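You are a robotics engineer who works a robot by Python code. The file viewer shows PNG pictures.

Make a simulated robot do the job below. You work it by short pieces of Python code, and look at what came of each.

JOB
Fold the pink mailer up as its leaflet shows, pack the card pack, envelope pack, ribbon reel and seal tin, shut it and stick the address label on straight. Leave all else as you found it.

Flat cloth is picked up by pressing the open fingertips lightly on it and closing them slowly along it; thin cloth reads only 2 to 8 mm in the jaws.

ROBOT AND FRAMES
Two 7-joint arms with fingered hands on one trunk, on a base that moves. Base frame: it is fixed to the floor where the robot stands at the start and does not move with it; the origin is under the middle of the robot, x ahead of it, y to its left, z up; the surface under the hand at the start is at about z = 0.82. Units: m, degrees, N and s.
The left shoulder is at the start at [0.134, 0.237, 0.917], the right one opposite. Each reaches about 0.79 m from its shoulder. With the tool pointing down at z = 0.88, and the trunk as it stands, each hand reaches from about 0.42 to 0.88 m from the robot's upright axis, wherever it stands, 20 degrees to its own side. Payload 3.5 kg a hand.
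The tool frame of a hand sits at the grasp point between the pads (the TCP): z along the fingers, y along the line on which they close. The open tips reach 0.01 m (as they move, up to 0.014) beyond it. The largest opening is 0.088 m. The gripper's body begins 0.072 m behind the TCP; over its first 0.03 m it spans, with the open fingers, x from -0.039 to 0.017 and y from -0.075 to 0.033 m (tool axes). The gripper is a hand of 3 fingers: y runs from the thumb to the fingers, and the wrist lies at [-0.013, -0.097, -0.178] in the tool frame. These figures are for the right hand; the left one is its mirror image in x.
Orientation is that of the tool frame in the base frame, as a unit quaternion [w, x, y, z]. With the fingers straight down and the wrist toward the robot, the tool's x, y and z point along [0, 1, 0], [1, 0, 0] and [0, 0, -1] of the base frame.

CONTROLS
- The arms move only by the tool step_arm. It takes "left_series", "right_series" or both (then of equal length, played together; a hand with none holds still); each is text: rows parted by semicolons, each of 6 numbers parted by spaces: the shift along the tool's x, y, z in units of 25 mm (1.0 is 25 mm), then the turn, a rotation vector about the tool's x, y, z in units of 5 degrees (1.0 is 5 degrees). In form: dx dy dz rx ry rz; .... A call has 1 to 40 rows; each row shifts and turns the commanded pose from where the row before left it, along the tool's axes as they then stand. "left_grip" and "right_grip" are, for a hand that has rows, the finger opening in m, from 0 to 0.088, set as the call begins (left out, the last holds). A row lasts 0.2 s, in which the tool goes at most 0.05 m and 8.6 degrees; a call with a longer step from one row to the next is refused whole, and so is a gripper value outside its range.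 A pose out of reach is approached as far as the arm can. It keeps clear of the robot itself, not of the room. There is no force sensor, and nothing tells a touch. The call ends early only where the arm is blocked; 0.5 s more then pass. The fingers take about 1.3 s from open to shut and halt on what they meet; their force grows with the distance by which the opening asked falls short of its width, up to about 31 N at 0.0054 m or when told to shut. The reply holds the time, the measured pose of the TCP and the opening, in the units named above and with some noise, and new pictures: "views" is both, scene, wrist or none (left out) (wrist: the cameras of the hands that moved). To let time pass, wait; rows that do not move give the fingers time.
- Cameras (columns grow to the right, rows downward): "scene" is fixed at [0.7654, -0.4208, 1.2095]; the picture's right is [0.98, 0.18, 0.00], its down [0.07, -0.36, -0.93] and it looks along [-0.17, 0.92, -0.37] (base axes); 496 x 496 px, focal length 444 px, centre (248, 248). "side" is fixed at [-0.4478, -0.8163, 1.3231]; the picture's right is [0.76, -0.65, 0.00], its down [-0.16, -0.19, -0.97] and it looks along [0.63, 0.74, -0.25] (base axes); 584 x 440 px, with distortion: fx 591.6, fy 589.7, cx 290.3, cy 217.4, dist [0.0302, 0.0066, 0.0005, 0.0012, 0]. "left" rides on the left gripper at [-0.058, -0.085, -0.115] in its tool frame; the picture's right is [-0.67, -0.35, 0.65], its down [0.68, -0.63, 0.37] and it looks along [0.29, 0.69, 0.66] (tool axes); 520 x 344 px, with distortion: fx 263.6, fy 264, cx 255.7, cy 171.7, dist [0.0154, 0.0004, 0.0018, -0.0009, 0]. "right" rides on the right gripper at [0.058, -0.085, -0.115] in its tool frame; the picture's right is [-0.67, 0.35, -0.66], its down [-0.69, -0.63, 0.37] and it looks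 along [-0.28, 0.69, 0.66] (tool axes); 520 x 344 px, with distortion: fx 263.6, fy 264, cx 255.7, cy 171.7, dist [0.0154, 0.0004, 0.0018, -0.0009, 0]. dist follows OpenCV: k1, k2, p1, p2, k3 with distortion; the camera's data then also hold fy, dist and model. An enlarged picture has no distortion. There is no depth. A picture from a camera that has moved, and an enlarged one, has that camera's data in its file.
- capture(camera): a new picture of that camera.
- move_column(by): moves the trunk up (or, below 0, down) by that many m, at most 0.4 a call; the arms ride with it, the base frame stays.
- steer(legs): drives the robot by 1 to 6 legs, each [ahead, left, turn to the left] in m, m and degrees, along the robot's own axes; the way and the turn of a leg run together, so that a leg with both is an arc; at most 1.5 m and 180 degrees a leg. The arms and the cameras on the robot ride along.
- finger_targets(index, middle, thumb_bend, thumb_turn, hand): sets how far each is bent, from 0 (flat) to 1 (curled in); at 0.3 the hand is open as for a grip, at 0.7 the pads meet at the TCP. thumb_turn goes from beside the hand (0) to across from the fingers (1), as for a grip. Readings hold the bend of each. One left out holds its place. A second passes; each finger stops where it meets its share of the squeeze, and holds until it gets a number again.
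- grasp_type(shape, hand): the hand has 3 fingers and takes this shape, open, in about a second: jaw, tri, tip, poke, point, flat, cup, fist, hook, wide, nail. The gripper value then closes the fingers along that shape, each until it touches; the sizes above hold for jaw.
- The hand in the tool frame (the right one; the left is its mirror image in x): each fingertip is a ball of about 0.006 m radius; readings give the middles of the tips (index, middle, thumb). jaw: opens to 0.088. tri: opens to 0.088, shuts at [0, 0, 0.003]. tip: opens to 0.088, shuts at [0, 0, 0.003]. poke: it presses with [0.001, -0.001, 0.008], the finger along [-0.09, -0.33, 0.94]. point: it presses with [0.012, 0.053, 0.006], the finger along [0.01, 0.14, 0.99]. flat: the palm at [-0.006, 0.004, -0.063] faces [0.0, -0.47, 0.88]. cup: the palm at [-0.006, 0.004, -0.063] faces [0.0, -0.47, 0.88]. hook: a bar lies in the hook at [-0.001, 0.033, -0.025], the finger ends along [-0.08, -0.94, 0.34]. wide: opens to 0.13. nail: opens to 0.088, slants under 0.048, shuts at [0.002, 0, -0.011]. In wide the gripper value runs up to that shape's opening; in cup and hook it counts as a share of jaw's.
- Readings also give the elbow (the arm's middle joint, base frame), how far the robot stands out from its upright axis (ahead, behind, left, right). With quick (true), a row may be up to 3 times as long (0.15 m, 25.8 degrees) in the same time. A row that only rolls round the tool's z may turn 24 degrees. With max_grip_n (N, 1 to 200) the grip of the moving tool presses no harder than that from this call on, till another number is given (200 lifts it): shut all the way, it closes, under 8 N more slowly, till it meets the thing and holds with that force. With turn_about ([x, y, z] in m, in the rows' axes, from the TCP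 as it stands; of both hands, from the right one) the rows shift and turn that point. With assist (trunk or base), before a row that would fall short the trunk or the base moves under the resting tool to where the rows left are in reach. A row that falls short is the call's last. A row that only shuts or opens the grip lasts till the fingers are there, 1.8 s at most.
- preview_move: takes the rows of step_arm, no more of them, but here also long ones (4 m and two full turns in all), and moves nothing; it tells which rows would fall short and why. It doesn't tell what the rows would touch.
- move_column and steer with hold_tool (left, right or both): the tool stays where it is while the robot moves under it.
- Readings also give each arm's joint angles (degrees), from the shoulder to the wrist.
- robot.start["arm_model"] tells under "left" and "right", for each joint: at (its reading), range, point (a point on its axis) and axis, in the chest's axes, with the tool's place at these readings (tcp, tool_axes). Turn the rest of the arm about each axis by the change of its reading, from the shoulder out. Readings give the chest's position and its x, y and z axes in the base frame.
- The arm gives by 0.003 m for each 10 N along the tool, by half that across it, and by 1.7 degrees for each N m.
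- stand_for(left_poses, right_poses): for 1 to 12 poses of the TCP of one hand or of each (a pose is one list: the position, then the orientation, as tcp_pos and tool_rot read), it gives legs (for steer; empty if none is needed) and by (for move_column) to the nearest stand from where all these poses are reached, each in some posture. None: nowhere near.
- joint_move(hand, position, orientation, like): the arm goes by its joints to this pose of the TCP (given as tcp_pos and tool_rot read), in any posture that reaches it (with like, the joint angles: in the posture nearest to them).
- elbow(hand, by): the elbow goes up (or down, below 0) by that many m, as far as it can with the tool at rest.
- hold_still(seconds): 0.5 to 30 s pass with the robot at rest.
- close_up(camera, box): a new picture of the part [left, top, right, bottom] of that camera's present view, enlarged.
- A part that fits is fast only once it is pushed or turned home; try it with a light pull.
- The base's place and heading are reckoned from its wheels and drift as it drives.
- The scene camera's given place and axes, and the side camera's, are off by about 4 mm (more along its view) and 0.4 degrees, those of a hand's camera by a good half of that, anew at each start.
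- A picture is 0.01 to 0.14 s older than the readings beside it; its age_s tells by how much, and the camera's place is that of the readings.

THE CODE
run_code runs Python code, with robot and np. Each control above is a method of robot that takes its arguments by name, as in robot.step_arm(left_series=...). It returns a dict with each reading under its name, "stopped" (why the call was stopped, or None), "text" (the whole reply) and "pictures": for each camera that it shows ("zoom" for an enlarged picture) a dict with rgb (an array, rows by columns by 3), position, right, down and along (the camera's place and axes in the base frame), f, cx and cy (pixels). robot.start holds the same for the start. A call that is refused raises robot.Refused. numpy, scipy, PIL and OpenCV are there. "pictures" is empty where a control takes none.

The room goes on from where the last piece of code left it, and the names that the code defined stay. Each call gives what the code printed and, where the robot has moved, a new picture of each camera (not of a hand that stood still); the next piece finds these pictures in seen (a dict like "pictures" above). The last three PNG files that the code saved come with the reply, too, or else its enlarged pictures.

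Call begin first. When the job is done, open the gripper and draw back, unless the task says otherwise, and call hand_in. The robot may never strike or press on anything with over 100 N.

Request:
begin()

```text
The code runs in /workdir/runs/start0.
clock: 0.0
left_tcp_pos: [0.2984, 0.4479, 0.9942]
left_tool_rot: [0.0, 0.708, 0.706, 0.0]
left_width: 0.0875
left_shape: jaw
left_bend: [0.3, 0.3, 0.3, 0.97]
left_fingertips: [[-0.0055, 0.0487, 0.0025], [0.0088, 0.0501, 0.0027], [0.0008, -0.0497, 0.0005]]
left_joint angles: [-66.3, 60.0, 130.6, 119.5, 158.6, -101.3, 37.5]
left_elbow: [-0.0397, 0.4676, 1.0108]
right_tcp_pos: [0.4483, 0.026, 1.0367]
right_tool_rot: [-0.001, 0.708, 0.707, 0.001]
right_width: 0.0873
right_shape: jaw
right_bend: [0.3, 0.3, 0.3, 0.97]
right_fingertips: [[0.0059, 0.0489, 0.0018], [-0.0095, 0.0496, 0.0026], [0.0, -0.0495, 0.0003]]
right_joint angles: [169.9, 48.0, -82.6, 102.0, -111.4, 116.0, -129.1]
right_elbow: [0.3417, -0.2773, 1.1738]
trunk travel left (down, up): [-0.025, 0.43]
robot x, y, heading: [0.0005, 0.0015, -0.0]
stands out: [0.512, 0.25, 0.54, 0.323]
chest position: [0.1129, 0.0011, 0.9168]
chest axes: [[0.8847, -0.0007, -0.4661], [0.0, 1.0, -0.0015], [0.4661, 0.0013, 0.8847]]
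at 0 s; pictures: scene, right, left, side
```

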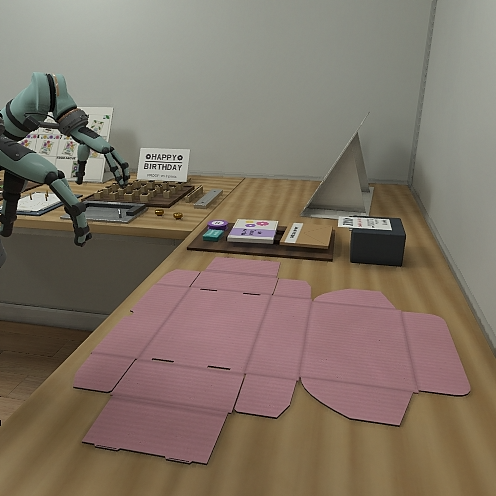

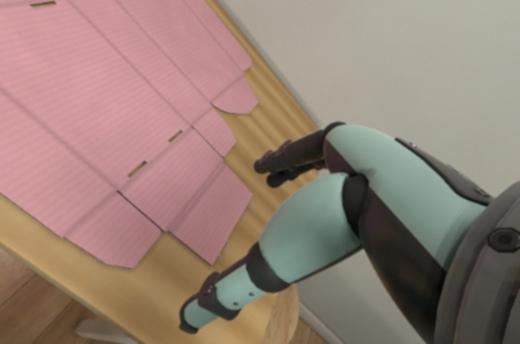

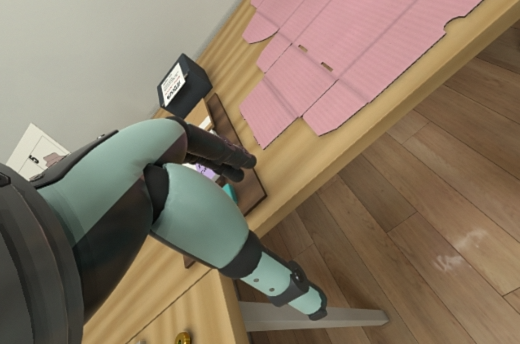

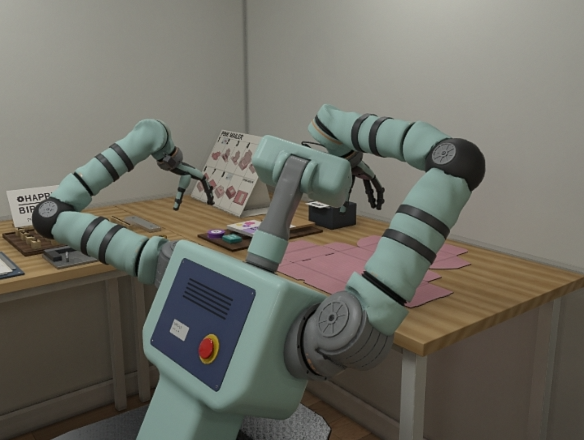

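```python
from PIL import Image
print(robot.start.keys())
print(robot.start['arm_model'])
for k,v in robot.start['pictures'].items():
    print(k, {kk:vv for kk,vv in v.items() if kk!='rgb'})
r=robot.close_up(camera='side', box=[195,120,285,220])
print(r['text'])
Image.fromarray(r['pictures']['zoom']['rgb']).save('a.png')
r=robot.close_up(camera='scene', box=[180,180,300,280])
Image.fromarray(r['pictures']['zoom']['rgb']).save('b.png')
r=robot.close_up(camera='scene', box=[290,180,420,280])
Image.fromarray(r['pictures']['zoom']['rgb']).save('c.png')
```

```text
dict_keys(['stopped', 'text', 'clock', 'left_tcp_pos', 'left_tool_rot', 'left_width', 'left_shape', 'left_bend', 'left_fingertips', 'left_joint angles', 'left_elbow', 'right_tcp_pos', 'right_tool_rot', 'right_width', 'right_shape', 'right_bend', 'right_fingertips', 'right_joint angles', 'right_elbow', 'trunk travel left (down, up)', 'robot x, y, heading', 'stands out', 'chest position', 'chest axes', 'pictures', 'arm_model'])
{'left': {'at': [-66.32, 59.96, 130.61, 119.55, 158.57, -101.34, 37.46], 'range': [[-66.0, 170.0], [-23.0, 147.0], [-147.0, 147.0], [2.0, 144.0], [-164.0, 164.0], [-164.0, 164.0], [-172.0, 172.0]], 'point': [[0.0362, 0.1717, 0.0002], [0.0179, 0.2355, 0.0116], [-0.0429, 0.302, 0.0042], [-0.1786, 0.4655, 0.0138], [-0.1458, 0.4784, 0.103], [-0.0463, 0.4576, 0.2687], [0.0036, 0.4576, 0.2454]], 'axis': [[0.0017, -0.955, -0.2968], [0.4046, 0.2721, -0.8731], [0.6725, -0.7355, 0.0824], [0.7105, 0.6104, -0.35], [-0.5118, 0.107, -0.8524], [-0.676, -0.6868, -0.2671], [-0.906, -0.0012, 0.4234]], 'slides': [False, False, False, False, False, False, False], 'tcp': [0.1227, 0.4452, 0.157], 'tool_axes': [[-0.0002, 1.0, 0.0024], [0.8833, -0.001, 0.4688], [0.4688, 0.0022, -0.8833]]}, 'right': {'at': [169.92,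 48.01, -82.6, 101.98, -111.39, 115.99, -129.07], 'range': [[-66.0, 170.0], [-23.0, 147.0], [-147.0, 147.0], [2.0, 144.0], [-164.0, 164.0], [-164.0, 164.0], [-172.0, 172.0]], 'point': [[0.0365, -0.1743, -0.0002], [0.0398, -0.2301, 0.0375], [0.0531, -0.2518, 0.1242], [0.083, -0.2746, 0.3336], [0.0806, -0.1844, 0.3662], [0.0671, 0.0093, 0.3748], [0.117, 0.0095, 0.3515]], 'axis': [[-0.0004, -0.9557, 0.2943], [0.9852, -0.0508, -0.1637], [0.147, -0.2407, 0.9594], [-0.9883, -0.0744, 0.1328], [-0.0691, 0.9966, 0.0442], [0.1681, 0.5498, -0.8182], [0.906, 0.0029, -0.4232]], 'slides': [False, False, False, False, False, False, False], 'tcp': [0.2361, 0.0227, 0.2632], 'tool_axes': [[-0.0009, 1.0, 0.0048], [0.8832, -0.0014, 0.4689], [0.4689, 0.0047, -0.8832]]}}
scene {'position': array([ 0.7654, -0.4208,  1.2095]), 'right': array([0.9841, 0.1776, 0.    ]), 'down': array([ 0.065 , -0.3599, -0.9307]), 'along': array([-0.1653,  0.9159, -0.3658]), 'f': 443.6, 'cx': 248.0, 'cy': 248.0, 'age_s': 0.045}
right {'position': array([0.3634, 0.0837, 1.1521]), 'right': array([ 0.348 , -0.671 ,  0.6548]), 'down': array([-0.63  , -0.6845, -0.3667]), 'along': array([ 0.6943, -0.2849, -0.6609]), 'f': 263.6, 'cx': 255.7, 'cy': 171.7, 'fy': 264.0, 'dist': array([ 0.0154,  0.0004,  0.0018, -0.0009,  0.    ]), 'model': 'radial', 'age_s': 0.041}
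left {'position': array([0.2113, 0.3895, 1.1079]), 'right': array([-0.3492, -0.671 , -0.6541]), 'down': array([-0.6302,  0.6848, -0.366 ]), 'along': array([ 0.6934,  0.2844, -0.6619]), 'f': 263.6, 'cx': 255.7, 'cy': 171.7, 'fy': 264.0, 'dist': array([ 0.0154,  0.0004,  0.0018, -0.0009,  0.    ]), 'model': 'radial', 'age_s': 0.055}
side {'position': array([-0.4478, -0.8163,  1.3231]), 'right': array([ 0.7629, -0.6465,  0.    ]), 'down': array([-0.1586, -0.1871, -0.9695]), 'along': array([ 0.6268,  0.7396, -0.2453]), 'f': 591.6, 'cx': 290.3, 'cy': 217.4, 'fy': 589.7, 'dist': array([0.0302, 0.0066, 0.0005, 0.0012, 0.    ]), 'model': 'radial', 'age_s': 0.034}
4.42 times; it has an f, cx and cy of its own
at 0 s; pictures: a.png, b.png, c.png
```

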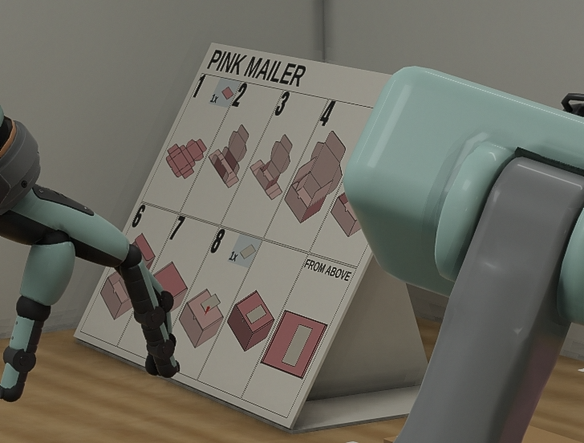

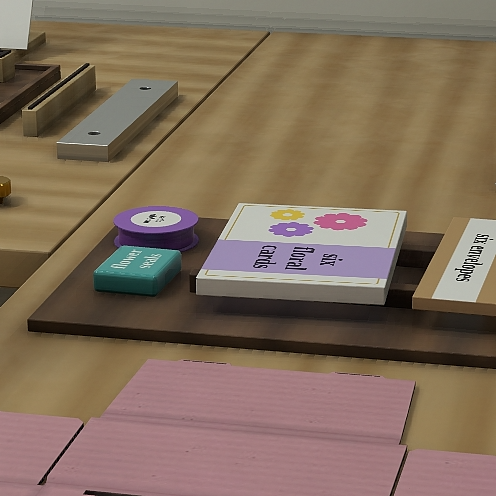

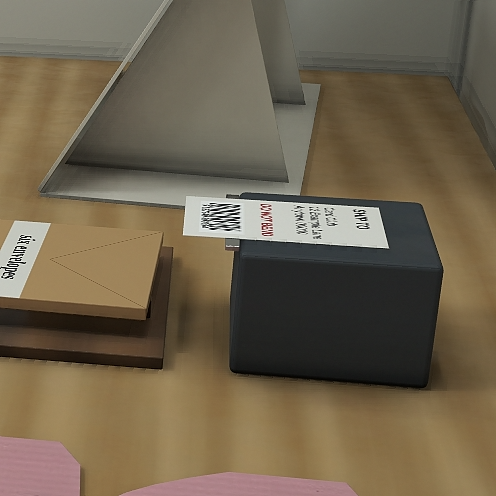

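```python
import cv2
from scipy.spatial.transform import Rotation as Rot, Slerp
np.set_printoptions(precision=4, suppress=True, linewidth=160)
S={'last':robot.start}
def q2R(q): return Rot.from_quat([q[1],q[2],q[3],q[0]]).as_matrix()
def R2q(R):
    q=Rot.from_matrix(R).as_quat(); return [float(q[3]),float(q[0]),float(q[1]),float(q[2])]
def ray(c,u,v):
    fx=c['f']; fy=c.get('fy',fx)
    if 'dist' in c and c['dist'] is not None:
        K=np.array([[fx,0,c['cx']],[0,fy,c['cy']],[0,0,1.]])
        x,y=cv2.undistortPoints(np.array([[[u,v]]],float),K,np.array(c['dist'],float))[0,0]
    else: x=(u-c['cx'])/fx; y=(v-c['cy'])/fy
    d=np.array(c['along'])+x*np.array(c['right'])+y*np.array(c['down'])
    return np.array(c['position']), d/np.linalg.norm(d)
def onz(c,u,v,z=0.82):
    o,d=ray(c,u,v); return o+d*(z-o[2])/d[2]
def onplane(c,u,v,ax,val):
    o,d=ray(c,u,v); return o+d*(val-o[ax])/d[ax]
def proj(c,P):
    P=np.atleast_2d(P)-np.array(c['position'])
    X=np.stack([P@c['right'],P@c['down'],P@c['along']],1)
    x=X[:,0]/X[:,2]; y=X[:,1]/X[:,2]
    if 'dist' in c and c['dist'] is not None:
        k1,k2,p1,p2,k3=c['dist']; r2=x*x+y*y; s=1+k1*r2+k2*r2**2+k3*r2**3
        x,y=x*s+2*p1*x*y+p2*(r2+2*x*x), y*s+p1*(r2+2*y*y)+2*p2*x*y
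    return np.stack([c['cx']+c['f']*x, c['cy']+c.get('fy',c['f'])*y],1)
def tri(obs):
    A=np.zeros((3,3)); b=np.zeros(3)
    rs=[ray(c,u,v) for c,u,v in obs]
    for o,d in rs:
        M=np.eye(3)-np.outer(d,d); A+=M; b+=M@o
    p=np.linalg.solve(A,b)
    return p,[float(np.linalg.norm(np.cross(p-o,d))) for o,d in rs]
def ortho(c,z,x0,x1,y0,y1,res=0.001,grid=0.05):
    # picture: up = +x, left = +y
    xs=np.arange(x1,x0,-res); ys=np.arange(y1,y0,-res)
    Y,X=np.meshgrid(ys,xs)
    P=np.stack([X.ravel(),Y.ravel(),np.full(X.size,z)],1)
    uv=proj(c,P).astype(np.float32)
    im=cv2.remap(np.ascontiguousarray(c['rgb']),uv[:,0].reshape(X.shape),uv[:,1].reshape(X.shape),cv2.INTER_CUBIC)
    if grid:
        for x in np.arange(np.ceil(x0/grid)*grid,x1,grid):
            r=int(round((x1-x)/res)); cv2.line(im,(0,r),(12,r),(255,255,0),1); cv2.putText(im,'%.2f'%x,(14,r+4),0,0.4,(255,255,0),1)
            for y in np.arange(np.ceil(y0/grid)*grid,y1,grid):
                cc=int(round((y1-y)/res)); cv2.drawMarker(im,(cc,r),(0,255,255),cv2.MARKER_CROSS,5,1)
        for y in np.arange(np.ceil(y0/grid)*grid,y1,grid):
            cc=int(round((y1-y)/res)); cv2.putText(im,'%.2f'%y,(cc-15,12),0,0.4,(255,255,0),1)
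    return im
def save(im,n): Image.fromarray(im).save(n)
P0=robot.start['pictures']
sc=P0['scene']
for n,uv in dict(leafL=(302,217),leafR=(374,216),tray=(187,251),tray2=(333,260),disp=(350,264),disp2=(402,267)).items(): print(n,onz(sc,*uv))
z=robot.close_up(camera='scene', box=[50,240,480,480])['pictures']['zoom']
print(z['rgb'].shape)
save(ortho(sc,0.822,0.35,1.05,-0.35,0.55),'a.png')
```

```text
leafL [0.7006 0.8259 0.82  ]
leafR [0.9082 0.8733 0.82  ]
tray [0.4512 0.5098 0.82  ]
tray2 [0.7903 0.5158 0.82  ]
disp [0.8272 0.4996 0.82  ]
disp2 [0.9374 0.503  0.82  ]
(496, 496, 3)
at 0 s; pictures: a.png
```

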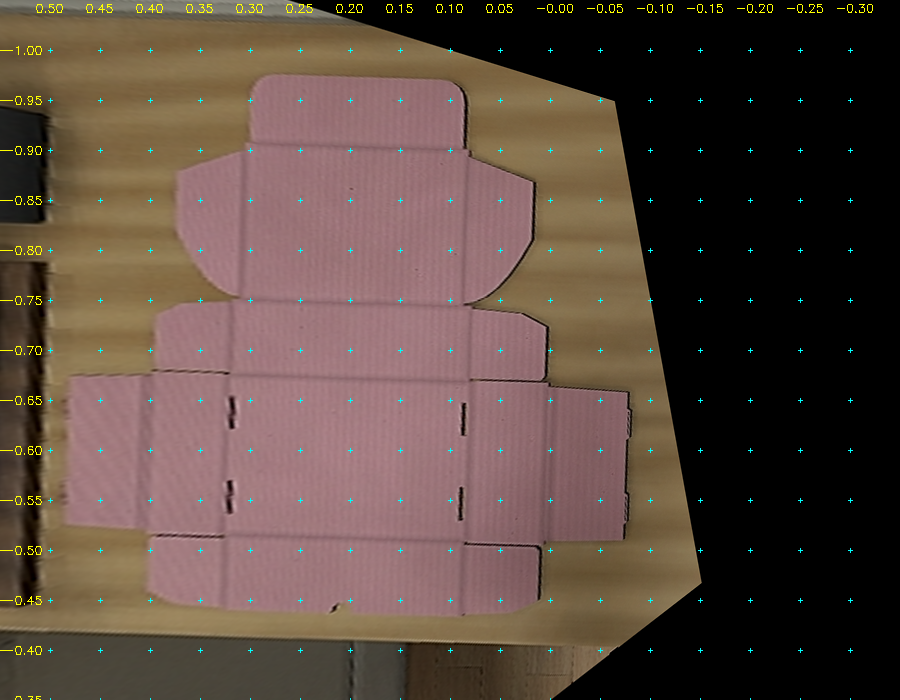

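```python
RD=np.array([[0,1,0],[1,0,0],[0,0,-1.]]).T  # columns tool x,y,z : fingers down
def Rz(a): return Rot.from_euler('z',a,degrees=True).as_matrix()
def Ry(a): return Rot.from_euler('y',a,degrees=True).as_matrix()
def Rx(a): return Rot.from_euler('x',a,degrees=True).as_matrix()
def upd(r):
    if 'left_tcp_pos' in r: S['last']=r
    return r
def meas(h):
    r=S['last']; return np.array(r[h+'_tcp_pos'],float), q2R(r[h+'_tool_rot'])
CMD={h:meas(h) for h in ('left','right')}
def sync(h=None):
    for k in ([h] if h else ['left','right']): CMD[k]=meas(k)
def interp(p0,R0,p1,R1,n):
    rv=Rot.from_matrix(R0.T@R1).as_rotvec()
    return [(p0+(p1-p0)*t, R0@Rot.from_rotvec(rv*t).as_matrix()) for t in np.arange(1,n+1)/n]
def nsteps(p0,R0,p1,R1,ds,da):
    a=np.degrees(Rot.from_matrix(R0.T@R1).magnitude())
    return max(1,int(np.ceil(max(np.linalg.norm(p1-p0)/ds,a/da)-1e-9)))
def rows(start,poses):
    p,R=start; out=[]
    for p1,R1 in poses:
        d=R.T@(p1-p)/0.025; w=np.degrees(Rot.from_matrix(R.T@R1).as_rotvec())/5
        out.append(' '.join('%.5f'%v for v in list(d)+list(w))); p,R=p1,R1
    return '; '.join(out)
def plan(h,wps,ds=0.03,da=7,start=None):
    p,R=start or CMD[h]; out=[]
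    for w in wps:
        p1=np.array(w[0],float); R1=R if w[1] is None else w[1]
        out+=interp(p,R,p1,R1,nsteps(p,R,p1,R1,ds,da)); p,R=p1,R1
    return out
def err(h):
    p,R=meas(h); pc,Rc=CMD[h]
    return p-pc, np.degrees(Rot.from_matrix(R@Rc.T).as_rotvec())
def status(hs=('left','right')):
    r=S['last']
    for h in hs:
        e,w=err(h)
        print(h,'p',meas(h)[0],'err mm',np.round(e*1000,1),'deg',np.round(w,1),'w',r[h+'_width'],'q',r[h+'_joint angles'],'elb',r[h+'_elbow'])
    print('clock',r['clock'],'trunk',r['trunk travel left (down, up)'],'base',r['robot x, y, heading'])
def run(L=None,Rr=None,lg=None,rg=None,quiet=False,**kw):
    n=max(len(L or []),len(Rr or []))
    if L: L=L+[L[-1]]*(n-len(L))
    if Rr: Rr=Rr+[Rr[-1]]*(n-len(Rr))
    for i in range(0,n,40):
        a=dict(kw)
        if L:
            a['left_series']=rows(CMD['left'],L[i:i+40])
            if lg is not None and i==0: a['left_grip']=lg
        if Rr:
            a['right_series']=rows(CMD['right'],Rr[i:i+40])
            if rg is not None and i==0: a['right_grip']=rg
        r=upd(robot.step_arm(**a))
        if L: CMD['left']=L[i:i+40][-1]
        if Rr: CMD['right']=Rr[i:i+40][-1]
        if r['stopped']:
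            print('STOPPED:',r['stopped']); print(r['text'][:600]); status()
            if L: sync('left')
            if Rr: sync('right')
            return False
    if not quiet: status([h for h,x in (('left',L),('right',Rr)) if x])
    return True
def go(h,p,R=None,g=None,ds=0.03,da=7,**kw):
    ps=plan(h,[(p,R)],ds,da)
    return run(L=ps,lg=g,**kw) if h=='left' else run(Rr=ps,rg=g,**kw)
def gow(h,wps,g=None,ds=0.03,da=7,**kw):
    ps=plan(h,wps,ds,da)
    return run(L=ps,lg=g,**kw) if h=='left' else run(Rr=ps,rg=g,**kw)
def prev(h,wps):
    ps=[(np.array(w[0],float),w[1]) for w in wps]
    r=robot.preview_move(**{h+'_series':rows(CMD[h],ps)})
    print(r['text']); return r
def cap(c): return robot.capture(camera=c)['pictures'][c]
def zoom(c,box): return robot.close_up(camera=c,box=[int(b) for b in box])['pictures']['zoom']
Rl=Rz(10)@Ry(-20)@RD
prev('left',[([0.40,0.60,1.08],RD),([0.52,0.80,1.08],Rl)])
```

```text
left hand would fall short: row 2 (row 2: the arm is stretched; short by 0.137 m and 13.0 degrees; no clear posture reaches the last pose from here; it does with the base 0.071 m ahead and 0.071 to the left and the trunk moved by 0.15; with assist the robot looks for a place from which the rows are in reach)
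left fingertips at the last pose, as now bent (base frame): [[0.565, 0.803, 1.096], [0.564, 0.817, 1.096], [0.472, 0.791, 1.063]]
at 0 s; pictures: scene, side
```

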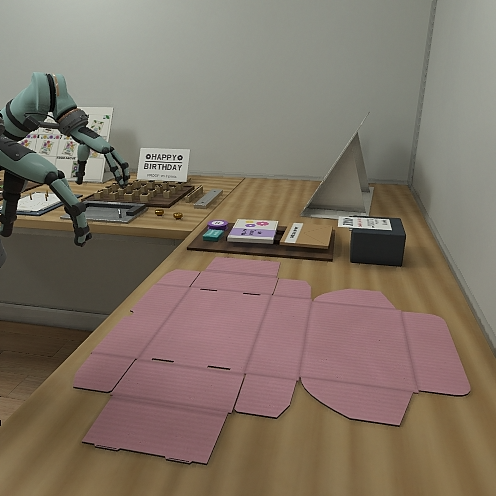

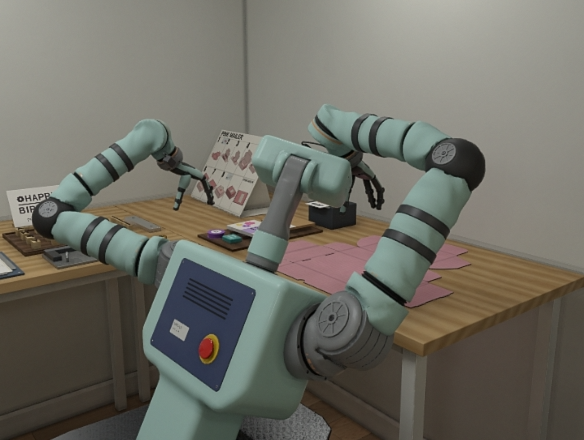

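```python
Rl=Rz(40)@Ry(-20)@RD
r=prev('left',[([0.36,0.55,1.05],RD),([0.46,0.72,1.08],Rl)])
if 'short' not in r['text']:
    gow('left',[([0.36,0.55,1.05],RD),([0.46,0.72,1.08],Rl)])
```

```text
every row is in reach
left fingertips at the last pose, as now bent (base frame): [[0.497, 0.746, 1.096], [0.489, 0.757, 1.096], [0.423, 0.689, 1.063]]
left p [0.4587 0.72   1.081 ] err mm [-1.3  0.   1. ] deg [-0.   0.   0.1] w 0.0875 q [-38.9, 103.1, 118.6, 60.9, 94.6, -103.0, 41.2] elb [0.1727, 0.5224, 1.0033]
clock 3.7 trunk [-0.025, 0.43] base [0.0005, 0.0015, -0.0]
at 4 s; pictures: scene, left, side
```

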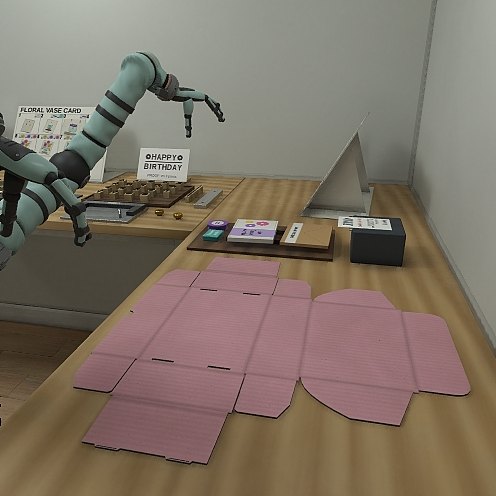

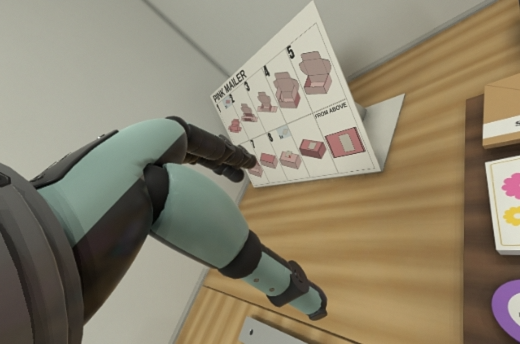

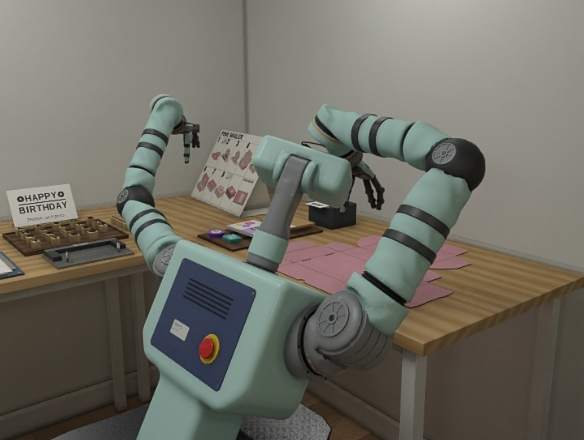

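```python
Rl=Rz(58)@Ry(-20)@RD
r=prev('left',[([0.44,0.80,1.08],Rl)])
if 'short' not in r['text']:
    gow('left',[([0.44,0.80,1.08],Rl)])
else:
    gow('left',[([0.44,0.74,1.08],Rl)])
z=zoom('side',[195,120,285,220]); save(z['rgb'],'a.png')
```

```text
every row is in reach
left fingertips at the last pose, as now bent (base frame): [[0.467, 0.836, 1.097], [0.456, 0.845, 1.096], [0.414, 0.76, 1.064]]
left p [0.4401 0.7996 1.0825] err mm [ 0.1 -0.4  2.5] deg [-0.2  0.2  0.2] w 0.0875 q [-32.3, 114.4, 122.2, 35.7, 67.2, -96.7, 35.6] elb [0.2221, 0.5032, 1.0275]
clock 4.9 trunk [-0.025, 0.43] base [0.0005, 0.0015, -0.0]
at 5 s; pictures: scene, left, side, a.png
```

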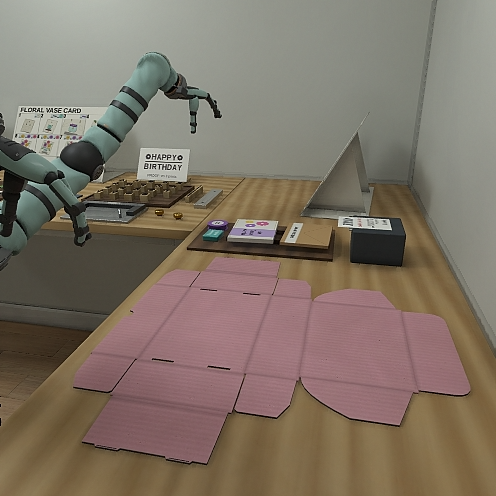

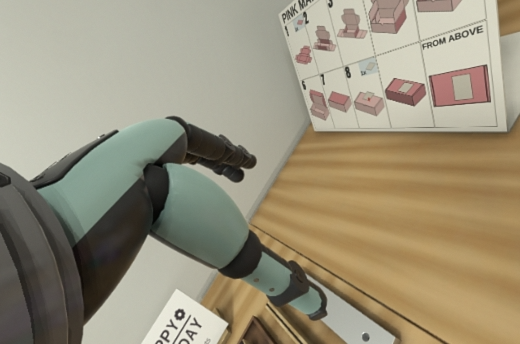

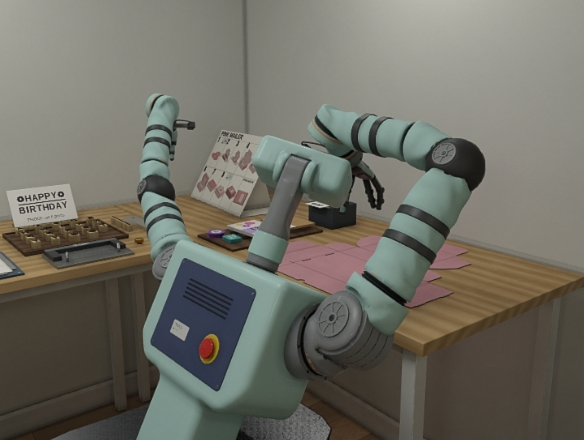

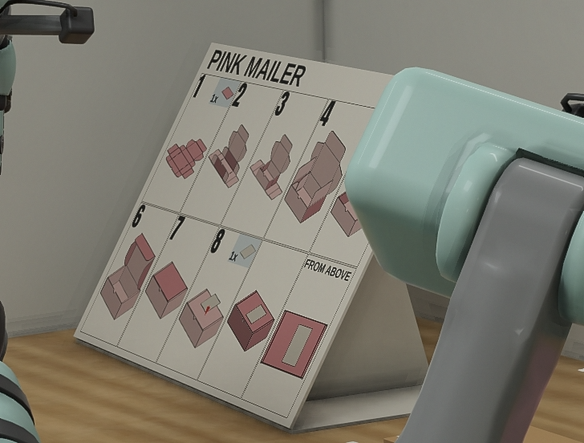

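```python
Rl=Rz(42)@Ry(-22)@RD
gow('left',[([0.45,0.80,1.07],Rl)])
c=cap('left'); save(c['rgb'],'a.png')
```

```text
left p [0.4488 0.7993 1.0728] err mm [-1.2 -0.7  2.8] deg [-0.1 -0.1  0. ] w 0.0875 q [-31.6, 112.4, 123.0, 31.7, 79.4, -91.0, 16.4] elb [0.2143, 0.51, 1.0213]
clock 5.9 trunk [-0.025, 0.43] base [0.0005, 0.0015, -0.0]
at 6 s; pictures: scene, left, side, a.png
```

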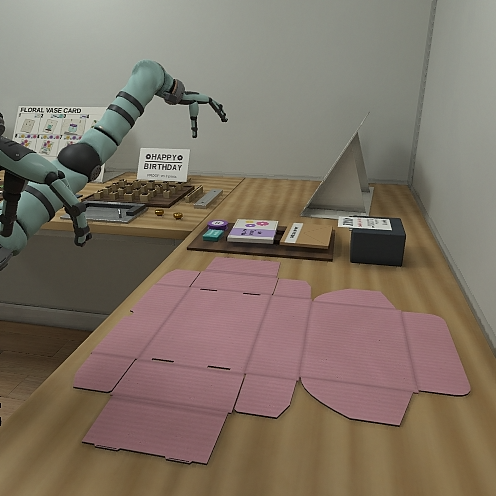

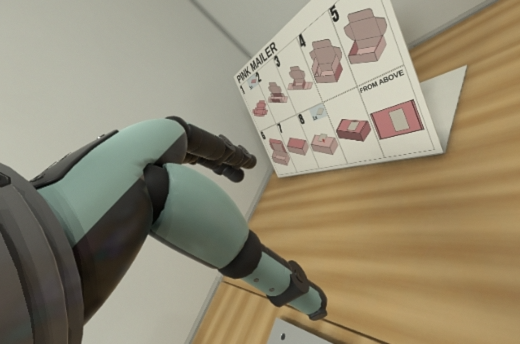

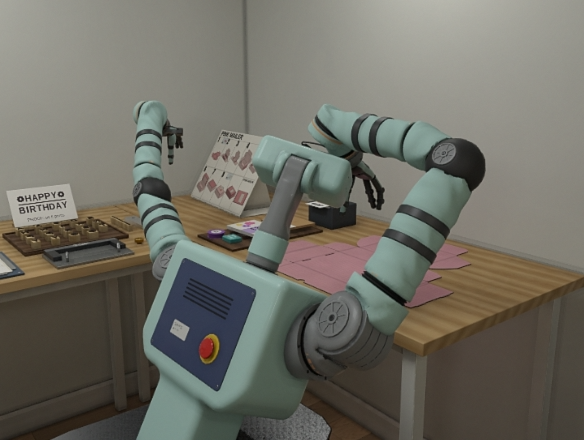

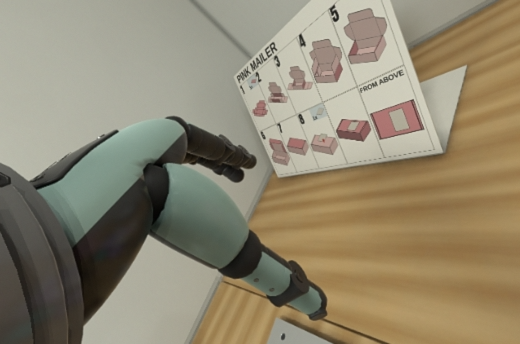

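```python
def mosaic(zs,P):
    # P: HxWx3 world points
    H,W,_=P.shape; acc=np.zeros((H,W,3)); wt=np.zeros((H,W))
    for z in zs:
        uv=proj(z,P.reshape(-1,3)).astype(np.float32); u=uv[:,0].reshape(H,W); v=uv[:,1].reshape(H,W)
        h,w,_=z['rgb'].shape
        m=np.clip(np.minimum(np.minimum(u,w-1-u),np.minimum(v,h-1-v)),0,10)
        im=cv2.remap(np.ascontiguousarray(z['rgb']),u,v,cv2.INTER_CUBIC)
        acc+=im*m[...,None]; wt+=m
    return (acc/np.maximum(wt,1e-6)[...,None]).astype(np.uint8)
def tiles(cam,box,tw,th,ov=6):
    zs=[]
    nx=max(1,int(np.ceil((box[2]-box[0]-ov)/(tw-ov)))); ny=max(1,int(np.ceil((box[3]-box[1]-ov)/(th-ov))))
    for x in np.linspace(box[0],max(box[0],box[2]-tw),nx):
        for y in np.linspace(box[1],max(box[1],box[3]-th),ny):
            zs.append(zoom(cam,[x,y,x+tw,y+th]))
    return zs
zs=tiles('left',[228,0,450,184],87,58)
print(len(zs))
c=cap('left')
BL=onz(c,277,177,0.822); BR=onz(c,443,153,0.822); print(BL,BR)
TL,e=tri([(c,234,77),(z,211,42)]); print(TL,e)
ex=BR-BL; ey=TL-BL
a,b=np.meshgrid(np.linspace(-0.02,1.02,1400),np.linspace(1.03,-0.03,900))
P=BL+a[...,None]*ex+b[...,None]*ey
im=mosaic(zs,P); save(im,'a.png')
```

```text
12
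[0.767  1.2597 0.822 ] [0.7081 0.8306 0.822 ]
[0.9281 1.2469 1.0793] [0.003171387624225813, 0.003171387624225706]
at 6 s; pictures: a.png
```

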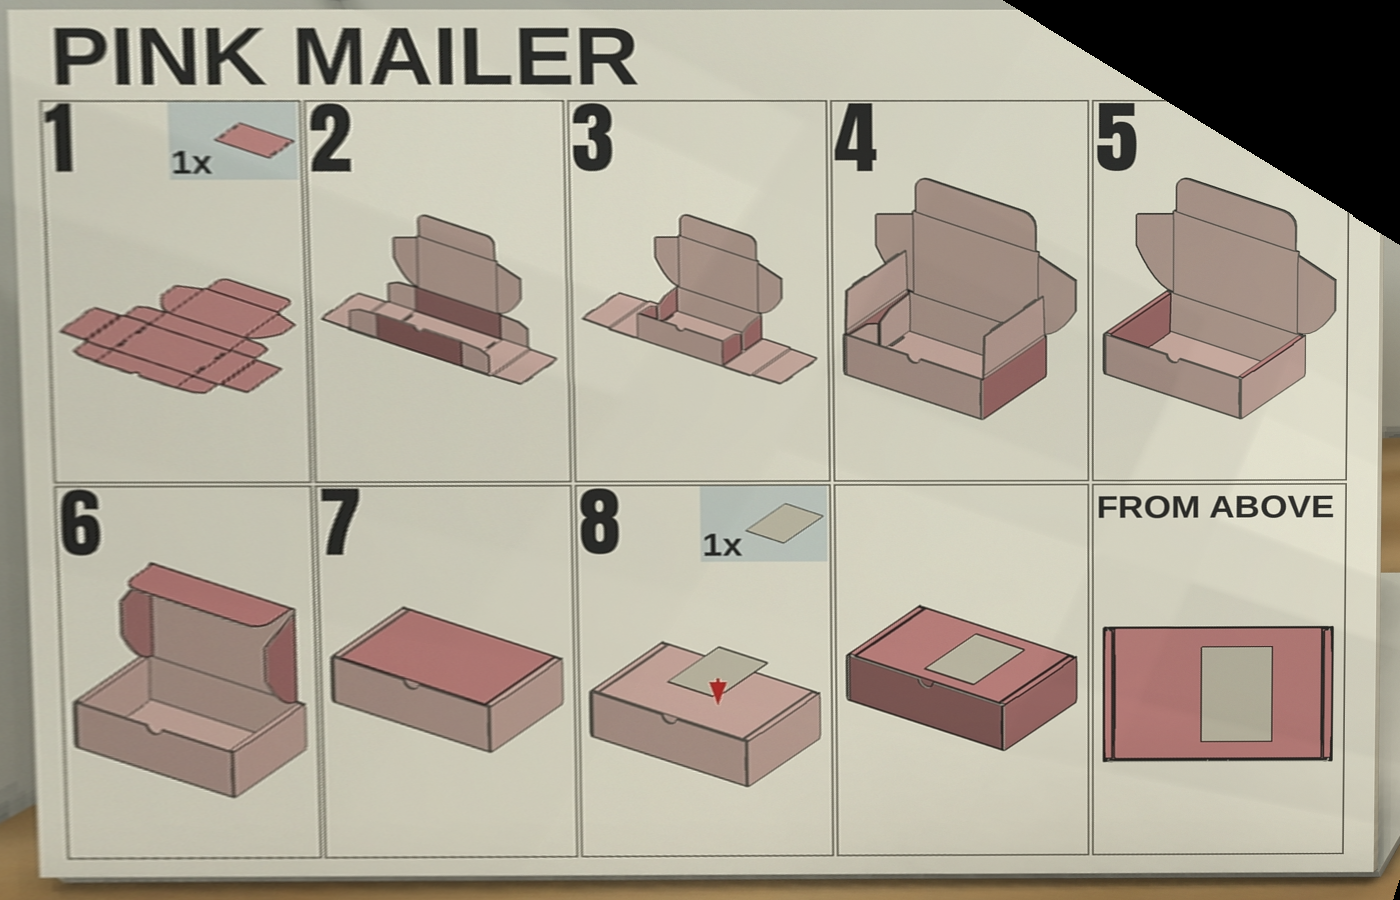

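```python
def leaf(a0,a1,b0,b1,W=1400):
    H=int(W*(b1-b0)*np.linalg.norm(ey)/((a1-a0)*np.linalg.norm(ex)))
    a,b=np.meshgrid(np.linspace(a0,a1,W),np.linspace(b1,b0,H))
    return mosaic(zs,BL+a[...,None]*ex+b[...,None]*ey)
save(leaf(0.2,0.6,0.53,0.82),'a.png'); save(leaf(0.59,0.99,0.5,0.85),'b.png'); save(leaf(0.59,0.99,0.1,0.35),'c.png')
```

```text
at 6 s; pictures: a.png, b.png, c.png
```

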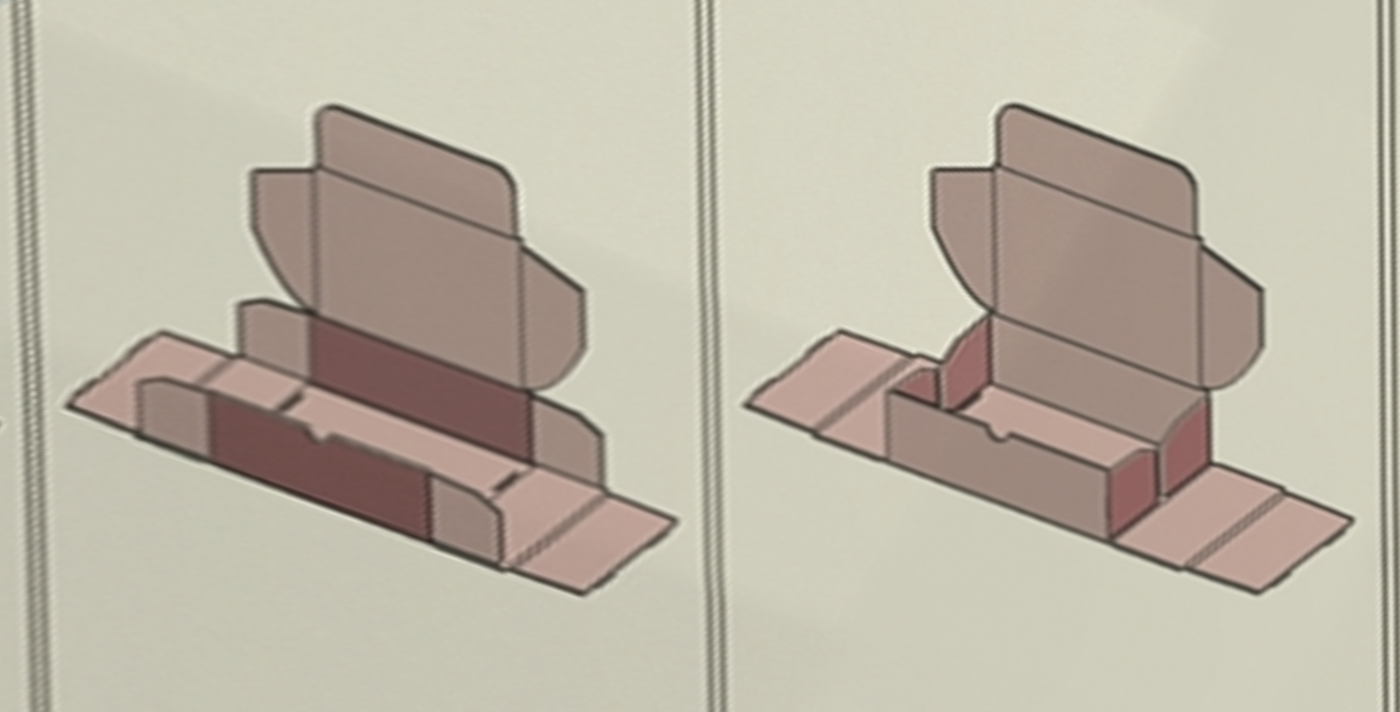

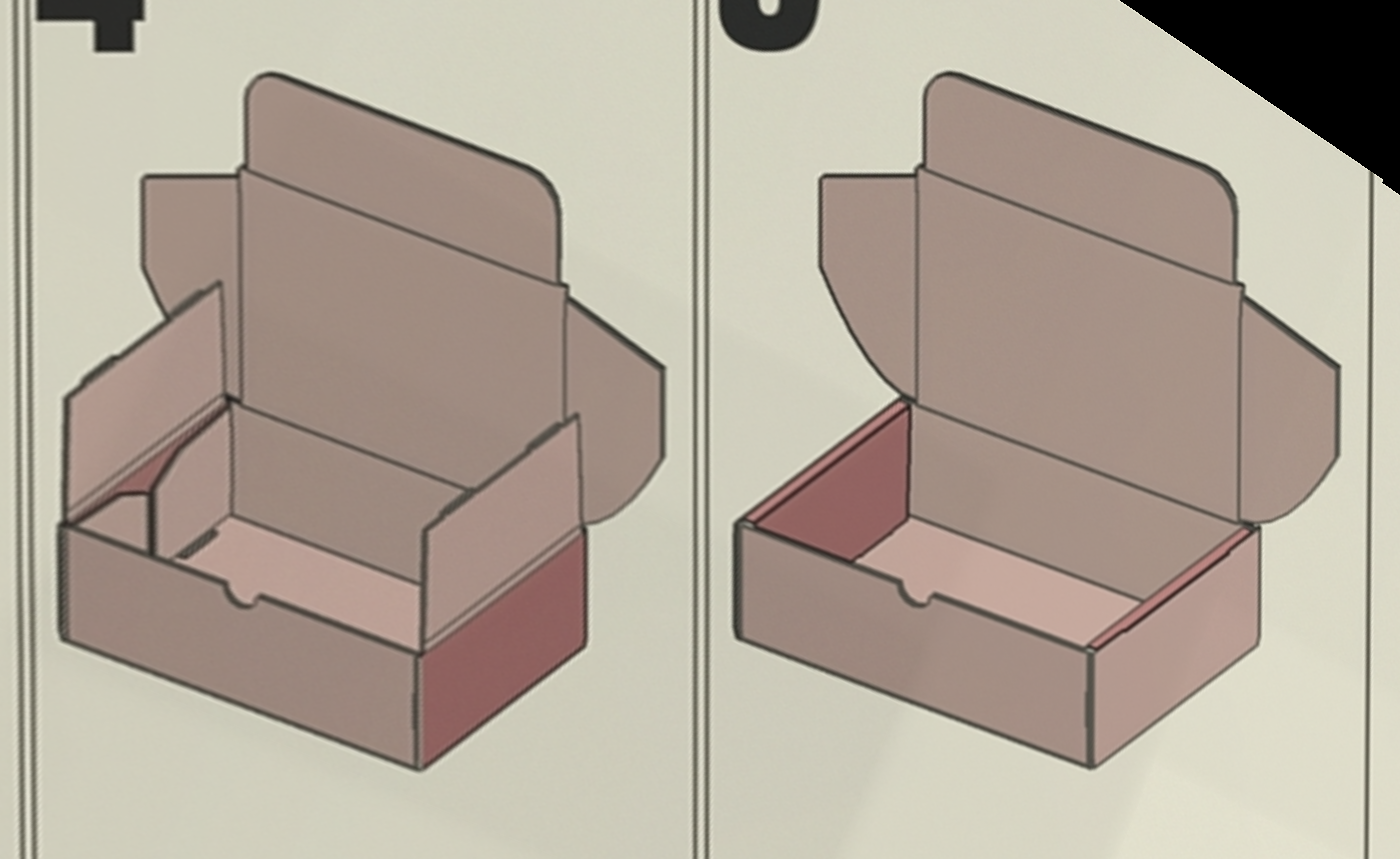

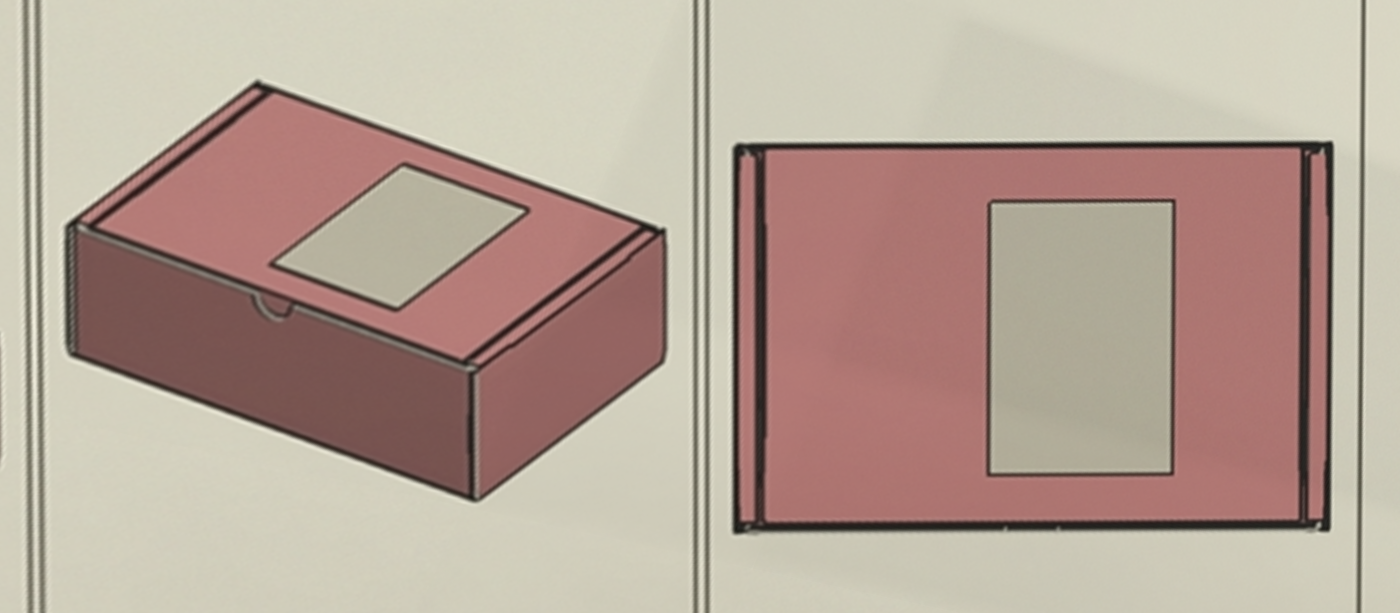

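```python
Rl=Rz(10)@Ry(0)@RD
gow('left',[([0.50,0.68,1.03],Rz(25)@RD)])
```

```text
left p [0.4989 0.6797 1.0318] err mm [-1.1 -0.3  1.8] deg [0.3 0.1 0.2] w 0.0875 q [-36.7, 118.1, 116.4, 37.3, 108.4, -119.5, 31.7] elb [0.2425, 0.4947, 1.0266]
clock 7.3 trunk [-0.025, 0.43] base [0.0005, 0.0015, -0.0]
at 7 s; pictures: scene, left, side
```

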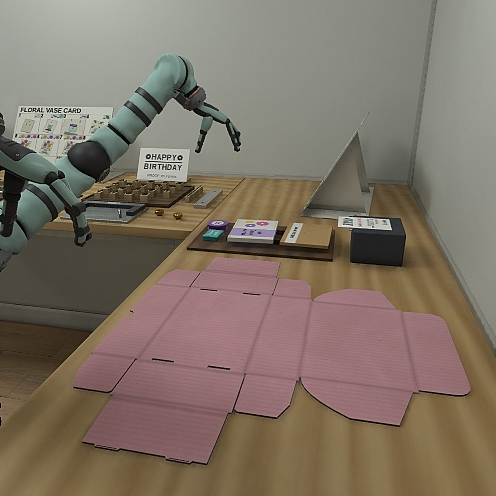

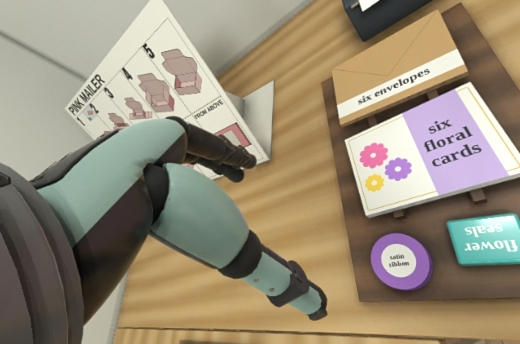

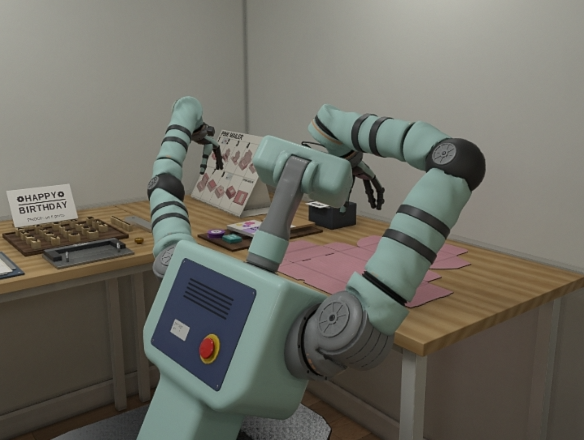

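```python
V={}
V['l1']=cap('left')
gow('left',[([0.55,0.60,1.03],Rz(10)@RD)])
V['l2']=cap('left')
save(ortho(V['l1'],0.85,0.4,1.0,0.4,0.85,0.0007),'a.png')
save(ortho(V['l2'],0.85,0.4,1.0,0.4,0.85,0.0007),'b.png')
```

```text
left p [0.5489 0.5989 1.0319] err mm [-1.1 -1.1  1.9] deg [-0.  0. -0.] w 0.0875 q [-40.2, 119.7, 113.4, 47.3, 122.2, -117.9, 32.1] elb [0.2516, 0.4899, 1.0257]
clock 8.5 trunk [-0.025, 0.43] base [0.0005, 0.0015, -0.0]
at 8 s; pictures: scene, left, side, a.png, b.png
```

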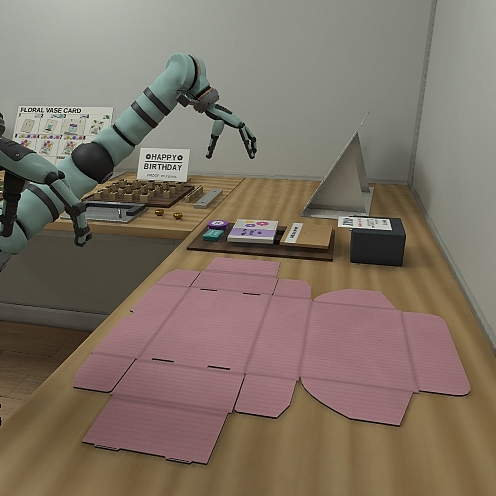

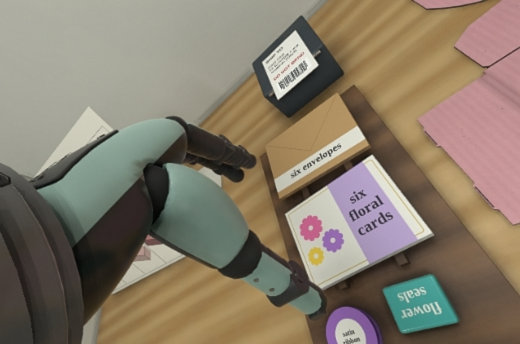

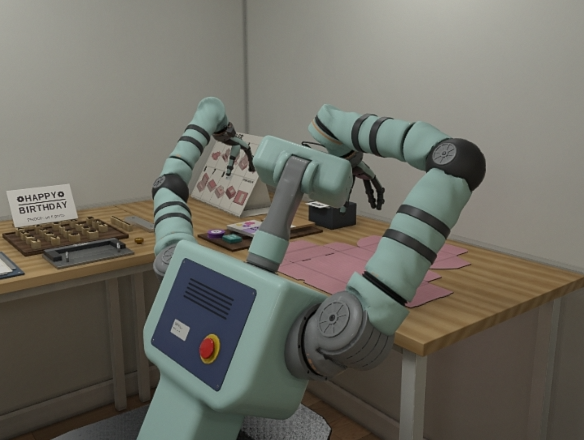

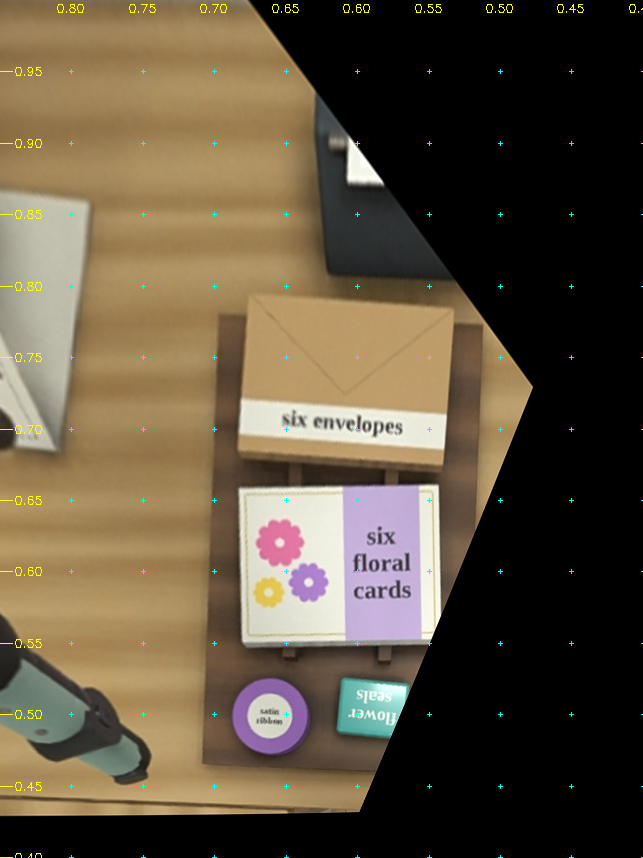

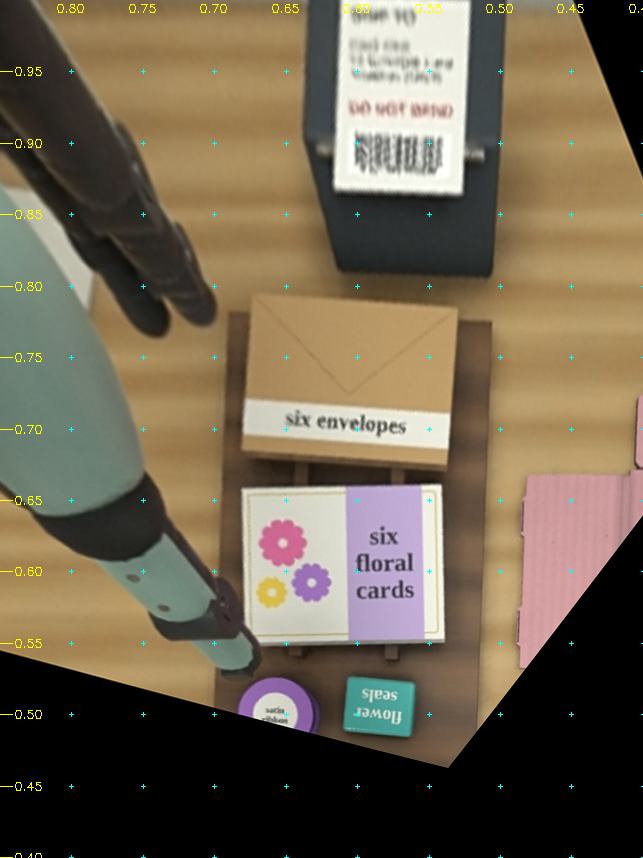

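```python
def gridP(z,x0,x1,y0,y1,res):
    xs=np.arange(x1,x0,-res); ys=np.arange(y1,y0,-res); Y,X=np.meshgrid(ys,xs)
    return np.stack([X,Y,np.full(X.shape,z)],-1)
def drawgrid(im,x0,x1,y0,y1,res,grid=0.05):
    im=np.ascontiguousarray(im)
    for x in np.arange(np.ceil(x0/grid)*grid,x1,grid):
        r=int(round((x1-x)/res)); cv2.putText(im,'%.2f'%x,(2,r+4),0,0.45,(255,255,0),1)
        for y in np.arange(np.ceil(y0/grid)*grid,y1,grid):
            cc=int(round((y1-y)/res)); cv2.drawMarker(im,(cc,r),(0,255,255),cv2.MARKER_CROSS,5,1)
    for y in np.arange(np.ceil(y0/grid)*grid,y1,grid):
        cc=int(round((y1-y)/res)); cv2.putText(im,'%.2f'%y,(cc-15,12),0,0.45,(255,255,0),1)
    return im
def orthoM(zs,z,x0,x1,y0,y1,res,grid=0.05):
    return drawgrid(mosaic(zs,gridP(z,x0,x1,y0,y1,res)),x0,x1,y0,y1,res,grid)
ZS0=tiles('scene',[60,245,480,475],110,110)
save(orthoM(ZS0,0.823,0.40,1.0,-0.12,0.52,0.0005),'a.png')
save(zoom('scene',[65,350,245,480])['rgb'],'b.png')
save(zoom('scene',[225,345,425,440])['rgb'],'c.png')
```

```text
at 8 s; pictures: a.png, b.png, c.png
```

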